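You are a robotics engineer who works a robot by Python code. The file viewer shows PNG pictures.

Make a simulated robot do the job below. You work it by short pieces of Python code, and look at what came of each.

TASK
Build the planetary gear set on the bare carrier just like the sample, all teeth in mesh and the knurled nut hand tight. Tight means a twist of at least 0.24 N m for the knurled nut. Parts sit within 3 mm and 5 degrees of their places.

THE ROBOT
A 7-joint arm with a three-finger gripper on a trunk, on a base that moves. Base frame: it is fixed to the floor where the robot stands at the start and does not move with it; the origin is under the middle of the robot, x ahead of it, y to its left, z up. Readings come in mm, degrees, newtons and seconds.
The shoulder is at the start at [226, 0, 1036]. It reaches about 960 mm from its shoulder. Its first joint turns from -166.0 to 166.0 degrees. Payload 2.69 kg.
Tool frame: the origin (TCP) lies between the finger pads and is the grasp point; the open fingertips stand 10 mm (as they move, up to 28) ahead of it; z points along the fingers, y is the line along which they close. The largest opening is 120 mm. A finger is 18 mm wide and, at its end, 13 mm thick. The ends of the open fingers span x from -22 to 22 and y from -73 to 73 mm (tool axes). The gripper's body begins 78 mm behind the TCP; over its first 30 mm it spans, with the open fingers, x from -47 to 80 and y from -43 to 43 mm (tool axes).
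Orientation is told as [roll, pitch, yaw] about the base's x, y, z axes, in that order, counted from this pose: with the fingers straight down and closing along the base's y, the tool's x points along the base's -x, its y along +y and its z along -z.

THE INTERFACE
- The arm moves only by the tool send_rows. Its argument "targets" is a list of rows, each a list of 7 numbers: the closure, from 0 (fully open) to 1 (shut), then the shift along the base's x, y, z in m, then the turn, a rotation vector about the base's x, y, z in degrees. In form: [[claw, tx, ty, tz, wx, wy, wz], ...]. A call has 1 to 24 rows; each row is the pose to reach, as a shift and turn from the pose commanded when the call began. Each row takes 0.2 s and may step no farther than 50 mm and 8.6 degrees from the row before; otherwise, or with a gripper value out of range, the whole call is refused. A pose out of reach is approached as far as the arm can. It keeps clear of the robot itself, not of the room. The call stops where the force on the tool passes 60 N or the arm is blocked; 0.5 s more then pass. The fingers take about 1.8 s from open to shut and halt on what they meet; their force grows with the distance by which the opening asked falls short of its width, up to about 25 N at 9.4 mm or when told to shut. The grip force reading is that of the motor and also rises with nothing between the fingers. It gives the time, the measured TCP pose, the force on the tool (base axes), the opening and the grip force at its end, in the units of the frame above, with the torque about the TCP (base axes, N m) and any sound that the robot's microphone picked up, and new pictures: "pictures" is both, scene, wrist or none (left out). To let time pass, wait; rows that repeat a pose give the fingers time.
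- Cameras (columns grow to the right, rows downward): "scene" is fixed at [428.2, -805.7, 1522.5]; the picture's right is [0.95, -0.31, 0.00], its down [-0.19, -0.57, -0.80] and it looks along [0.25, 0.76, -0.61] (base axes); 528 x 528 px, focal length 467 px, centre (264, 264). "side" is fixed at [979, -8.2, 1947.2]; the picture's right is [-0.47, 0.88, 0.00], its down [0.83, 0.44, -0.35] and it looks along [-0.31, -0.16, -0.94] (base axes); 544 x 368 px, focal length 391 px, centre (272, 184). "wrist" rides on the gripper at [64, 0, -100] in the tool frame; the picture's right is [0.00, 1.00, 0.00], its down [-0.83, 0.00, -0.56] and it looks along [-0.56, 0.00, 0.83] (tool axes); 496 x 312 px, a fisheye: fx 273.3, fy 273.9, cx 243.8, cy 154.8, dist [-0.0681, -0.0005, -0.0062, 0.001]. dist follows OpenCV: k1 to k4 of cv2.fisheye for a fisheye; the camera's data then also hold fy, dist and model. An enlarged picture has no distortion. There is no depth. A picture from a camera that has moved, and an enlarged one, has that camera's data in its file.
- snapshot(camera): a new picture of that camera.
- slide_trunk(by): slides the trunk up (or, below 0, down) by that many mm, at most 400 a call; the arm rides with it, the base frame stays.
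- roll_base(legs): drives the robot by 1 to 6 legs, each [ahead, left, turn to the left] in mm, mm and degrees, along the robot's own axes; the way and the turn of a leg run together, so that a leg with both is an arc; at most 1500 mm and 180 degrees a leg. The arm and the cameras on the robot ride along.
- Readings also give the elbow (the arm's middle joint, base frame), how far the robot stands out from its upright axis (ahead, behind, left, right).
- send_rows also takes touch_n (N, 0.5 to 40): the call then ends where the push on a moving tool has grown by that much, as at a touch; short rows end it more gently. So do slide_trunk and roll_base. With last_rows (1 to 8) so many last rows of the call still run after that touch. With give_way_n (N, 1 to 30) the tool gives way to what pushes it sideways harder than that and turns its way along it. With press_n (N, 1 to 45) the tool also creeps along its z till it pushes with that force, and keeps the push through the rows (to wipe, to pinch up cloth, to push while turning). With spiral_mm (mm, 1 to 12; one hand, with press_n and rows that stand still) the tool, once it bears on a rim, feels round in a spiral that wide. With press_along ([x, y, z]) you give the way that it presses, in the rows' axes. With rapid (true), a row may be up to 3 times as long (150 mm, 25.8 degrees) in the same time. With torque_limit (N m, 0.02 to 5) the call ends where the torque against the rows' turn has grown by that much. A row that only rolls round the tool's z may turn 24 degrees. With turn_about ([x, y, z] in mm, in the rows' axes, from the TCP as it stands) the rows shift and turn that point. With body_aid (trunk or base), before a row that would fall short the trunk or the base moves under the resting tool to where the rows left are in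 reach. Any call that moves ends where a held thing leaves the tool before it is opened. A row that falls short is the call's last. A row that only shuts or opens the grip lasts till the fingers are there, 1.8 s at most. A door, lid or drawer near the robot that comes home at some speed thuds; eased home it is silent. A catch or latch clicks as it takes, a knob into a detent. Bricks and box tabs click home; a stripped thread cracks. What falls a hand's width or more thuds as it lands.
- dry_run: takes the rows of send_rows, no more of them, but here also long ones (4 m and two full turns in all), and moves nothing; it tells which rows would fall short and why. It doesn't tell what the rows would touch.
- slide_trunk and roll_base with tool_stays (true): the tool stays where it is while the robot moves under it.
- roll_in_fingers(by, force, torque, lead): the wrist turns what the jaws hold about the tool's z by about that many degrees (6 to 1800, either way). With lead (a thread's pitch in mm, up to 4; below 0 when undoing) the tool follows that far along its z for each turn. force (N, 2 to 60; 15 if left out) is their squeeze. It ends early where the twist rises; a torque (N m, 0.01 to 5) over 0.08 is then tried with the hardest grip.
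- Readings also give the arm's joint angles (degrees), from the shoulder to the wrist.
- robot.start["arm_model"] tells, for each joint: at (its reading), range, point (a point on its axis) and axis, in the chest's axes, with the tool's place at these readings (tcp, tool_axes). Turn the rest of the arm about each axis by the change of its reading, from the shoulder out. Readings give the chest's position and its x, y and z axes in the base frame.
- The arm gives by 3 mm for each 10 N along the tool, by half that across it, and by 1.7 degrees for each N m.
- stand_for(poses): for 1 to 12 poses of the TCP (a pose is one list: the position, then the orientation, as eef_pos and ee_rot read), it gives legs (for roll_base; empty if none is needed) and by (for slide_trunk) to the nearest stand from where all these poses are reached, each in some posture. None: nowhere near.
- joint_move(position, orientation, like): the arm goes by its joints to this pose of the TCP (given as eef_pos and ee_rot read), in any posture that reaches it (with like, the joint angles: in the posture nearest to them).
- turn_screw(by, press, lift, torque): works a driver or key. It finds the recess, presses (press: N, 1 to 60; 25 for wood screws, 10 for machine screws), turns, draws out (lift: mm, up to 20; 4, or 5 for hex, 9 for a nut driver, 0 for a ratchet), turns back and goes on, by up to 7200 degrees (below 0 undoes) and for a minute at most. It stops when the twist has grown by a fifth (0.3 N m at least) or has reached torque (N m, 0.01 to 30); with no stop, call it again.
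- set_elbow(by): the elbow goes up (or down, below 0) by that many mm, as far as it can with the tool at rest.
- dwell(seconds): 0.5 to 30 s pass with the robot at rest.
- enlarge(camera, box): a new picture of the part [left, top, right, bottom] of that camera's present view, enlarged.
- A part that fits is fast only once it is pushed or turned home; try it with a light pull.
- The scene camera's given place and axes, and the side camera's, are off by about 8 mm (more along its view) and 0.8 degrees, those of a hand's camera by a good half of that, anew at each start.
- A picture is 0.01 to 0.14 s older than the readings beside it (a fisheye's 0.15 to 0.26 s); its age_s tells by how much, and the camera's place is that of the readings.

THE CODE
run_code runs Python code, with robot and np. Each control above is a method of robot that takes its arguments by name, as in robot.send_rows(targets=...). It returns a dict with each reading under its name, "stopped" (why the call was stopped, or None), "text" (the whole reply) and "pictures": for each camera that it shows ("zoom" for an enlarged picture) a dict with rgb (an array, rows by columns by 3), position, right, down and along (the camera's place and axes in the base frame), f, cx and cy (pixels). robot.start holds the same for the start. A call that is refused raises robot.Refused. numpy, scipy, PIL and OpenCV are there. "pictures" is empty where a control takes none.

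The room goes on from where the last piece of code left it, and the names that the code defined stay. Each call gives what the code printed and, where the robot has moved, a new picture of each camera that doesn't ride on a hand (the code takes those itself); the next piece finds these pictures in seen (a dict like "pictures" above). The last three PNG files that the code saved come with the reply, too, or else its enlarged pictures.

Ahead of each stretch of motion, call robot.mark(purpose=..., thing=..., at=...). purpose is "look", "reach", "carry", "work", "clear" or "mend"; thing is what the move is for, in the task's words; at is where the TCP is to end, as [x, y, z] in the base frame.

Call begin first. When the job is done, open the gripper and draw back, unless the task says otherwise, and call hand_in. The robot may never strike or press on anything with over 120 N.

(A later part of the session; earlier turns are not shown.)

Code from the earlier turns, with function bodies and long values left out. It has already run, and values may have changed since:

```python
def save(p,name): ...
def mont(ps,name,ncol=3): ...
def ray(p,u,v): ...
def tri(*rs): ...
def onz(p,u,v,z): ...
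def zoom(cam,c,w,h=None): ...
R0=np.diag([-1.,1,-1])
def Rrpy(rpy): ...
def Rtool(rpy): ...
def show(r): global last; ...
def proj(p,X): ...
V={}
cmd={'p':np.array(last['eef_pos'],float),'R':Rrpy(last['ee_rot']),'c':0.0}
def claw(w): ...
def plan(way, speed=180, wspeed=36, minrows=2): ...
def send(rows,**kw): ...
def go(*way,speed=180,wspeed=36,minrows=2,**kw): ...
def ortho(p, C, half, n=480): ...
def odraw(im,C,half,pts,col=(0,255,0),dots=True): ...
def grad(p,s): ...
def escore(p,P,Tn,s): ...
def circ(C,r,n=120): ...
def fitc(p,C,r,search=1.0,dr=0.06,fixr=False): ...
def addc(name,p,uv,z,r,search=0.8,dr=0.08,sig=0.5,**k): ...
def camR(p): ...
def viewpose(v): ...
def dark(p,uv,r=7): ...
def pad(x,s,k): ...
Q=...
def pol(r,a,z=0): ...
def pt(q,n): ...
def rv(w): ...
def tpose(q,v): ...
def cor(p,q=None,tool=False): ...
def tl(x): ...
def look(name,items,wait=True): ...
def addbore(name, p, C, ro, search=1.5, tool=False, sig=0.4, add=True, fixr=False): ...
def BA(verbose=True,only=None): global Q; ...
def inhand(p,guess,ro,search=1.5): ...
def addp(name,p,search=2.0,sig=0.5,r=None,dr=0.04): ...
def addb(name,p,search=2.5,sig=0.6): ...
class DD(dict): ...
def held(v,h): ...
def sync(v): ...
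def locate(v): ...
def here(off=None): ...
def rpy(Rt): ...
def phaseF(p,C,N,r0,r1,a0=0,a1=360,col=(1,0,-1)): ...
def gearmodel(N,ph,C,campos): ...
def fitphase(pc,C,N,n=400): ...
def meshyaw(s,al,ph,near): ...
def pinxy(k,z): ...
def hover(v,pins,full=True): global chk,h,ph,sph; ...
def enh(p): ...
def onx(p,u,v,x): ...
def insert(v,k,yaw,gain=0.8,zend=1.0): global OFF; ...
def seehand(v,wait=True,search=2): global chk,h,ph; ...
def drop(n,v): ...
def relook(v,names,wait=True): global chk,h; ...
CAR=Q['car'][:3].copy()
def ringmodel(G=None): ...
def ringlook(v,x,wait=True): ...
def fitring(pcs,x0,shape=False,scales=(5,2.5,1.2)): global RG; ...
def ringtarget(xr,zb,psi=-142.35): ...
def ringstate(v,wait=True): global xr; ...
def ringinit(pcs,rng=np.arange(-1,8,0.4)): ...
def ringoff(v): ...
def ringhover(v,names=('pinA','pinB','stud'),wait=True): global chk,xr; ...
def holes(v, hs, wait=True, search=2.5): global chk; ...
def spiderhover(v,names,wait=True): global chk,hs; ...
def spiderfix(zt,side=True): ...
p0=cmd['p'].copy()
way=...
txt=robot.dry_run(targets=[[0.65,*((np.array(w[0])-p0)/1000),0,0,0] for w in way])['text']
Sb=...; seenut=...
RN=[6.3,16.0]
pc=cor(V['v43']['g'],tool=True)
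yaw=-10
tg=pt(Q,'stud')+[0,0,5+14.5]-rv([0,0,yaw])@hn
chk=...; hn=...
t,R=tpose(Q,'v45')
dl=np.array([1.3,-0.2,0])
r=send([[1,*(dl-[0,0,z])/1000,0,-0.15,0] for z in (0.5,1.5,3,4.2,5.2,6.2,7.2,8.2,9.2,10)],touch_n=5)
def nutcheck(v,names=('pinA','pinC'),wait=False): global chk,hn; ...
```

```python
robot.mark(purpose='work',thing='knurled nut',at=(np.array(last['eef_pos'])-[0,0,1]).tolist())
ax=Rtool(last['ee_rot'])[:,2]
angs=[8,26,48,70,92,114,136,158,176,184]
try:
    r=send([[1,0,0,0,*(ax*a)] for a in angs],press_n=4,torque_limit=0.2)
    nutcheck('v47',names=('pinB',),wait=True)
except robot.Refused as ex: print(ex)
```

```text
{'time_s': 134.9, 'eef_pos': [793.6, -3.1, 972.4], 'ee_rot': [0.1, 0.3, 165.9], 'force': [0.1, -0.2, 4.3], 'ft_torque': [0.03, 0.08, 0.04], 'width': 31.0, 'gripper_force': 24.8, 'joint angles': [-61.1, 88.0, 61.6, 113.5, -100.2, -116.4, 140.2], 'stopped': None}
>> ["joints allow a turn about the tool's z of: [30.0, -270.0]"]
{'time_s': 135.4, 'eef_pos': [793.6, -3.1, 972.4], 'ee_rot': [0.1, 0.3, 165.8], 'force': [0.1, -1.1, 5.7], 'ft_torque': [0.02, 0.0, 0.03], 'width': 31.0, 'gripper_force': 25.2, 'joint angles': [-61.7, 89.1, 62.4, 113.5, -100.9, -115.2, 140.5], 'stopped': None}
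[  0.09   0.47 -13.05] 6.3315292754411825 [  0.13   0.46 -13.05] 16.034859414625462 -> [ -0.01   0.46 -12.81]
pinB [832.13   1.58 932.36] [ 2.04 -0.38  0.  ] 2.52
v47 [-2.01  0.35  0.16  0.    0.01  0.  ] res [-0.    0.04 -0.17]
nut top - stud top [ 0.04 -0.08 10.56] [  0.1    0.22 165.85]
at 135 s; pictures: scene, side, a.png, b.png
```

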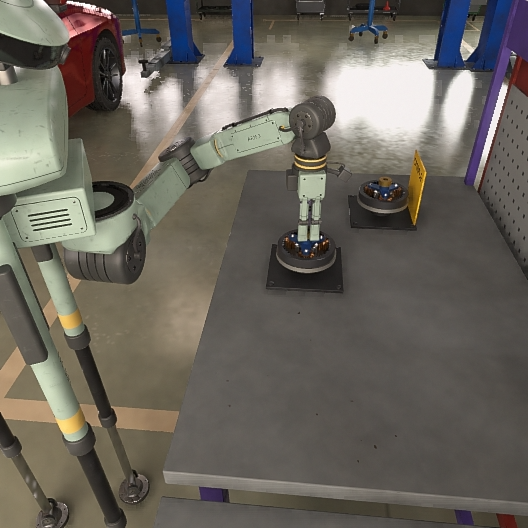

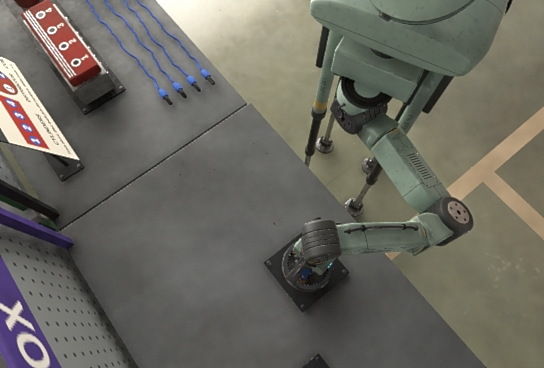

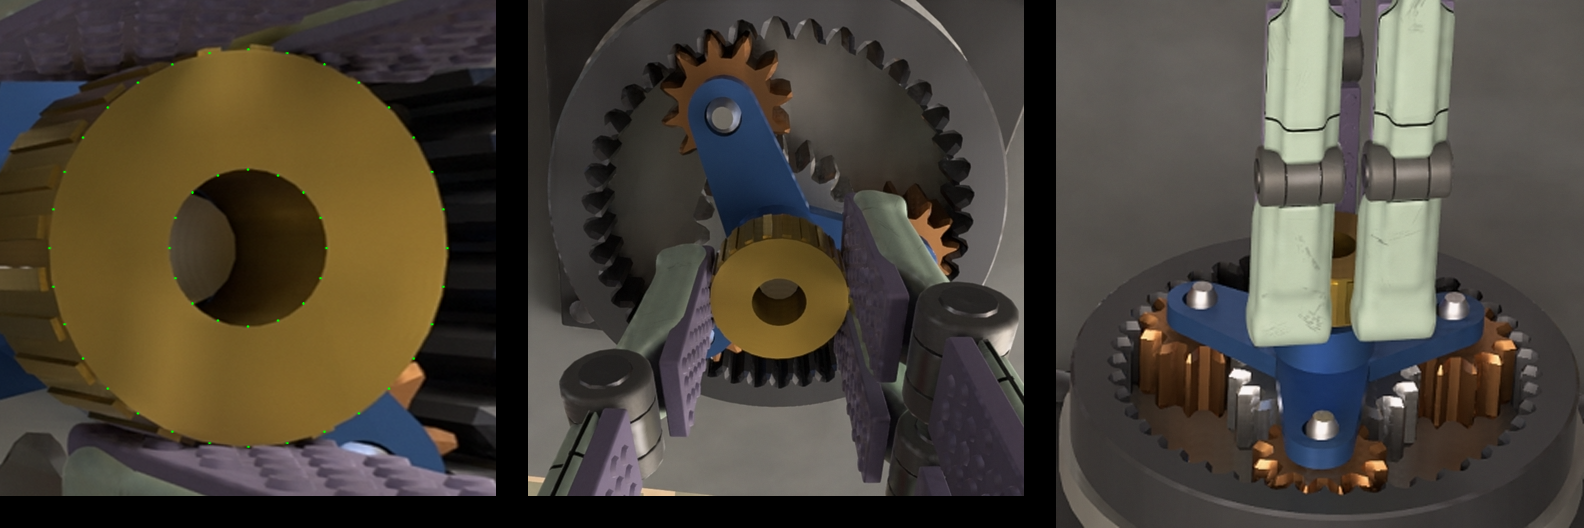

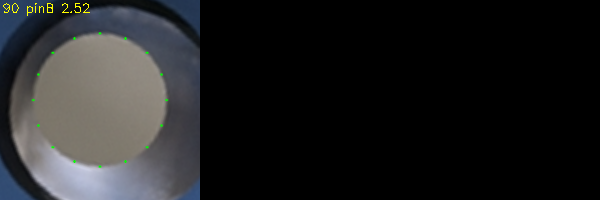

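```python
robot.mark(purpose='work',thing='knurled nut',at=(np.array(last['eef_pos'])-[0,0,4]).tolist())
r=robot.roll_in_fingers(by=1100,force=15,torque=0.35,lead=1.75);show(r);print(r['text'])
cmd.update(p=np.array(r['eef_pos'],float),R=Rrpy(r['ee_rot']),c=claw(r['width']))
d=look('v48',{'c':(CAR+[0,0,40],110),'g':(tl([0,0,13]),55)},wait=False)
mont([d['c'],d['g'],zoom('scene',(306,236),60)],'a.png')
```

```text
{'time_s': 181.2, 'eef_pos': [792.3, -2.8, 968.2], 'ee_rot': [-0.4, -0.1, -91.2], 'force': [-0.6, -1.0, -0.6], 'ft_torque': [-0.03, 0.03, 0.0], 'width': 47.4, 'gripper_force': 0.0, 'joint angles': [-62.4, 90.3, 64.1, 113.4, -101.8, -113.6, 37.8], 'stopped': 'the twist at the wrist rose to the torque asked for'}
time_s: 181.2
eef_pos: [792.3, -2.8, 968.2]
ee_rot: [-0.4, -0.1, -91.2]
force: [-0.6, -1.0, -0.6]
mean force: [-0.34, 0.33, -0.21]
ft_torque: [-0.03, 0.03, 0.0]
width: 47.4
gripper_force: 0.0
joint angles: [-62.4, 90.3, 64.1, 113.4, -101.8, -113.6, 37.8]
elbow: [569.8, 240.4, 1052.2]
trunk travel left (down, up): [-612.0, 1.0]
robot x, y, heading: [149.1, -72.6, 0.4]
stands out: [695.0, 306.0, 378.0, 306.0]
chest position: [277.5, -67.8, 1035.3]
chest axes: [[1.0, 0.0063, 0.0], [-0.0063, 1.0, 0.0], [0.0, 0.0, 1.0]]
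fingers rolled: 910.0
strokes: 8
stopped: the twist at the wrist rose to the torque asked for
at 181 s; pictures: scene, side, a.png
```

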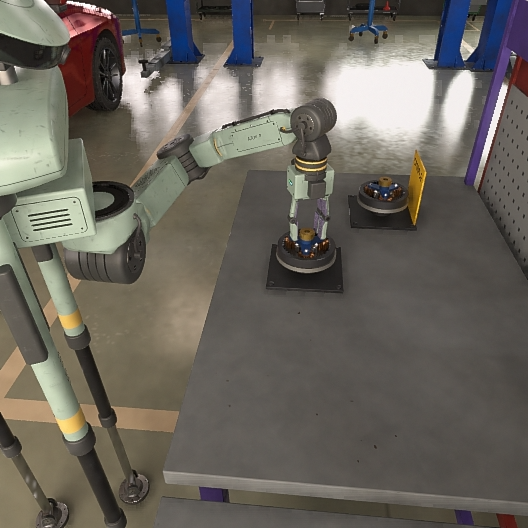

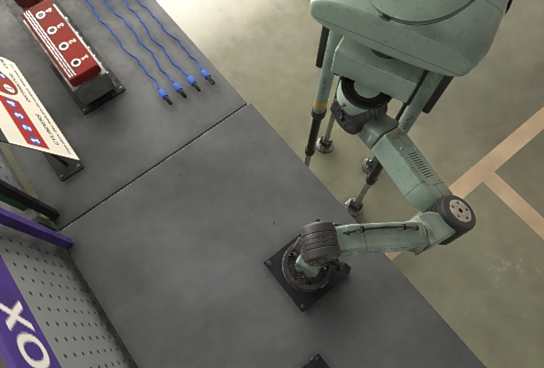

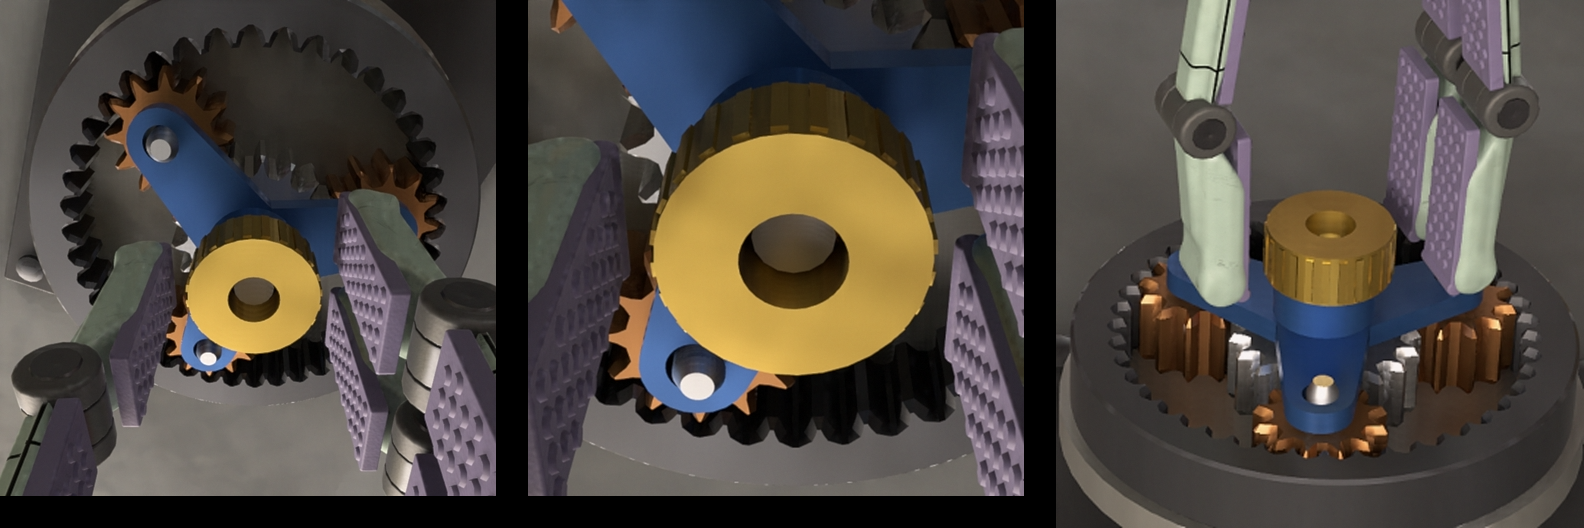

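```python
Sx=zoom('scene',(306,244),88);Sm=zoom('scene',(384,194),88)
def axisz(pc,c,A):
    o,dd=ray(pc,*proj(pc,c)[0]);X,e=tri((o,dd),(np.array(A,float),np.array([0,0,1.])));return round(X[2]-A[2],2),round(2*e[0],2)
pc=cor(Sx);c,rr,_=fitc(pc,CAR+[0,0,53],6.3,2.5,0.02);print('nut top over plate',axisz(pc,c,CAR))
pcb=cor(Sb);c,rr,_=fitc(pcb,CAR+[0,0,39],13,2,0.01);print('hub top over plate',axisz(pcb,c,CAR),rr)
pm=cor(Sm);pp=[fitc(pm,onz(pm,u,v,932.36),2.51,0.8,fixr=True)[0] for u,v in((188.3,200.5),(335.3,205.5),(275.5,262))]
SC=np.mean(pp,0)-[0,0,30.61];print(SC,[np.linalg.norm((p-SC)[:2]).round(2) for p in pp])
c,rr,_=fitc(pm,onz(pm,273.5,176.2,955),6.3,1,0.02);print('sample nut top over plate',axisz(pm,c,SC))
mont([Sx,Sm],'a.png',2)
```

```text
nut top over plate (np.float64(52.73), np.float64(0.01))
hub top over plate (np.float64(38.74), np.float64(0.69)) 13.047056697933199
[1084.39  165.22  901.75] [np.float64(37.44), np.float64(37.5), np.float64(37.56)]
sample nut top over plate (np.float64(52.82), np.float64(0.09))
at 181 s; pictures: a.png
```

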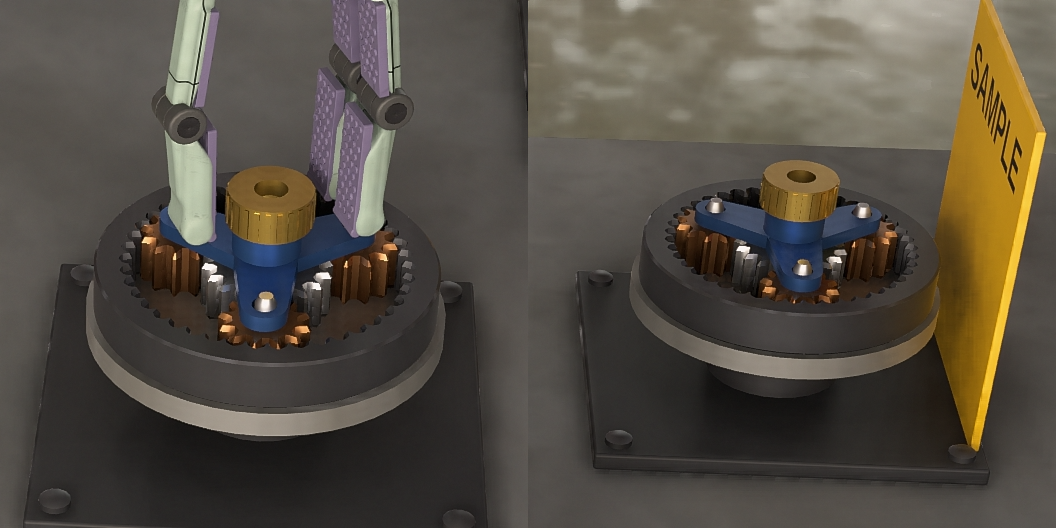

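```python
p0=cmd['p'].copy();tg=np.array([725,130,1045.])
way=[(p0+[0,0,35],None,claw(62)),(tg,None,0.0)]
txt=robot.dry_run(targets=[[0.3,*((np.array(w[0])-p0)/1000),0,0,0] for w in way])['text'];print(txt)
if 'every row' in txt:
    robot.mark(purpose='clear',thing='knurled nut',at=tg.tolist())
    go(*way,speed=130)
    Sx=zoom('scene',(306,244),88);Tx=zoom('side',(307,265),90)
    P,Tn=ringmodel();rs=[]
    for p in (Sx,Tx):
        pc=cor(p);g=np.arange(-1.5,1.51,0.15);M=rv([0,0,-142.1])
        b=max((escore(pc,P@M.T+CAR+[a,bb,20],Tn@M.T,1.0),a,bb) for a in g for bb in g);rs.append(ray(pc,*proj(pc,CAR+[b[1],b[2],20])[0]))
    print('ring top centre - plate centre',tri(*rs)[0]-CAR)
    mont([Sx,zoom('scene',(384,194),88),Tx],'a.png')
```

```text
every row is in reach
{'time_s': 183.5, 'eef_pos': [723.6, 132.9, 1044.6], 'ee_rot': [-0.6, -0.5, -91.2], 'force': [0.1, 1.0, -0.7], 'ft_torque': [-0.02, 0.03, 0.03], 'width': 120.2, 'gripper_force': 0.0, 'joint angles': [-88.6, 107.4, 63.5, 109.9, -117.2, -107.6, 61.8], 'stopped': None}
>> ["joints allow a turn about the tool's z of: [110.0, -30.0]"]
ring top centre - plate centre [-0.3 -0.  20. ]
at 183 s; pictures: scene, side, a.png
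```

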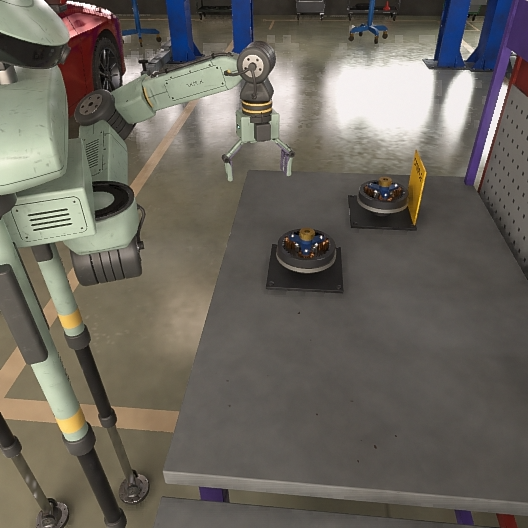

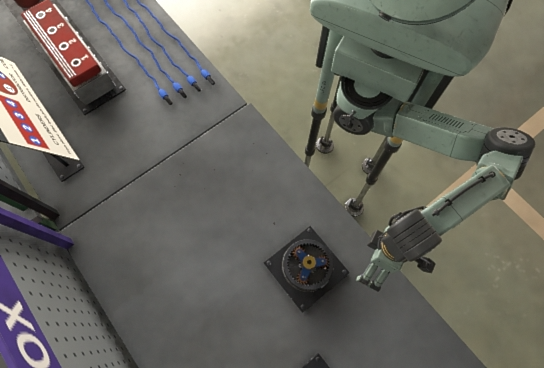

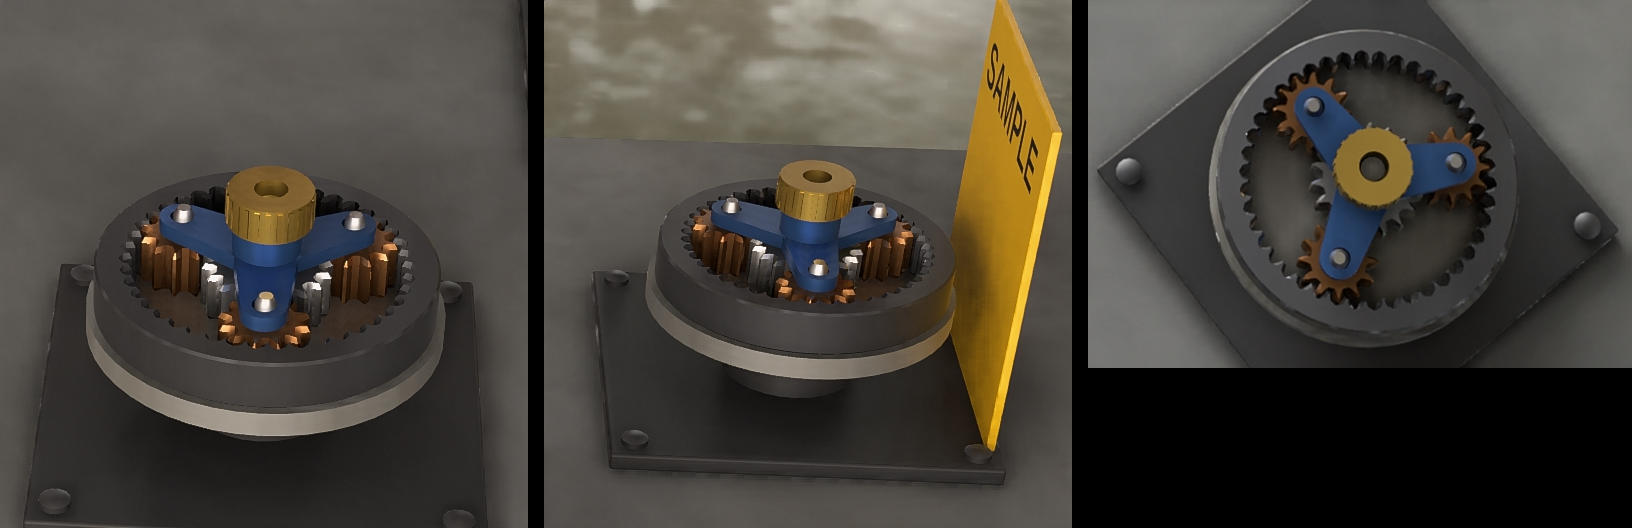

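Request:
hand_in()

```text
Handed in.
```

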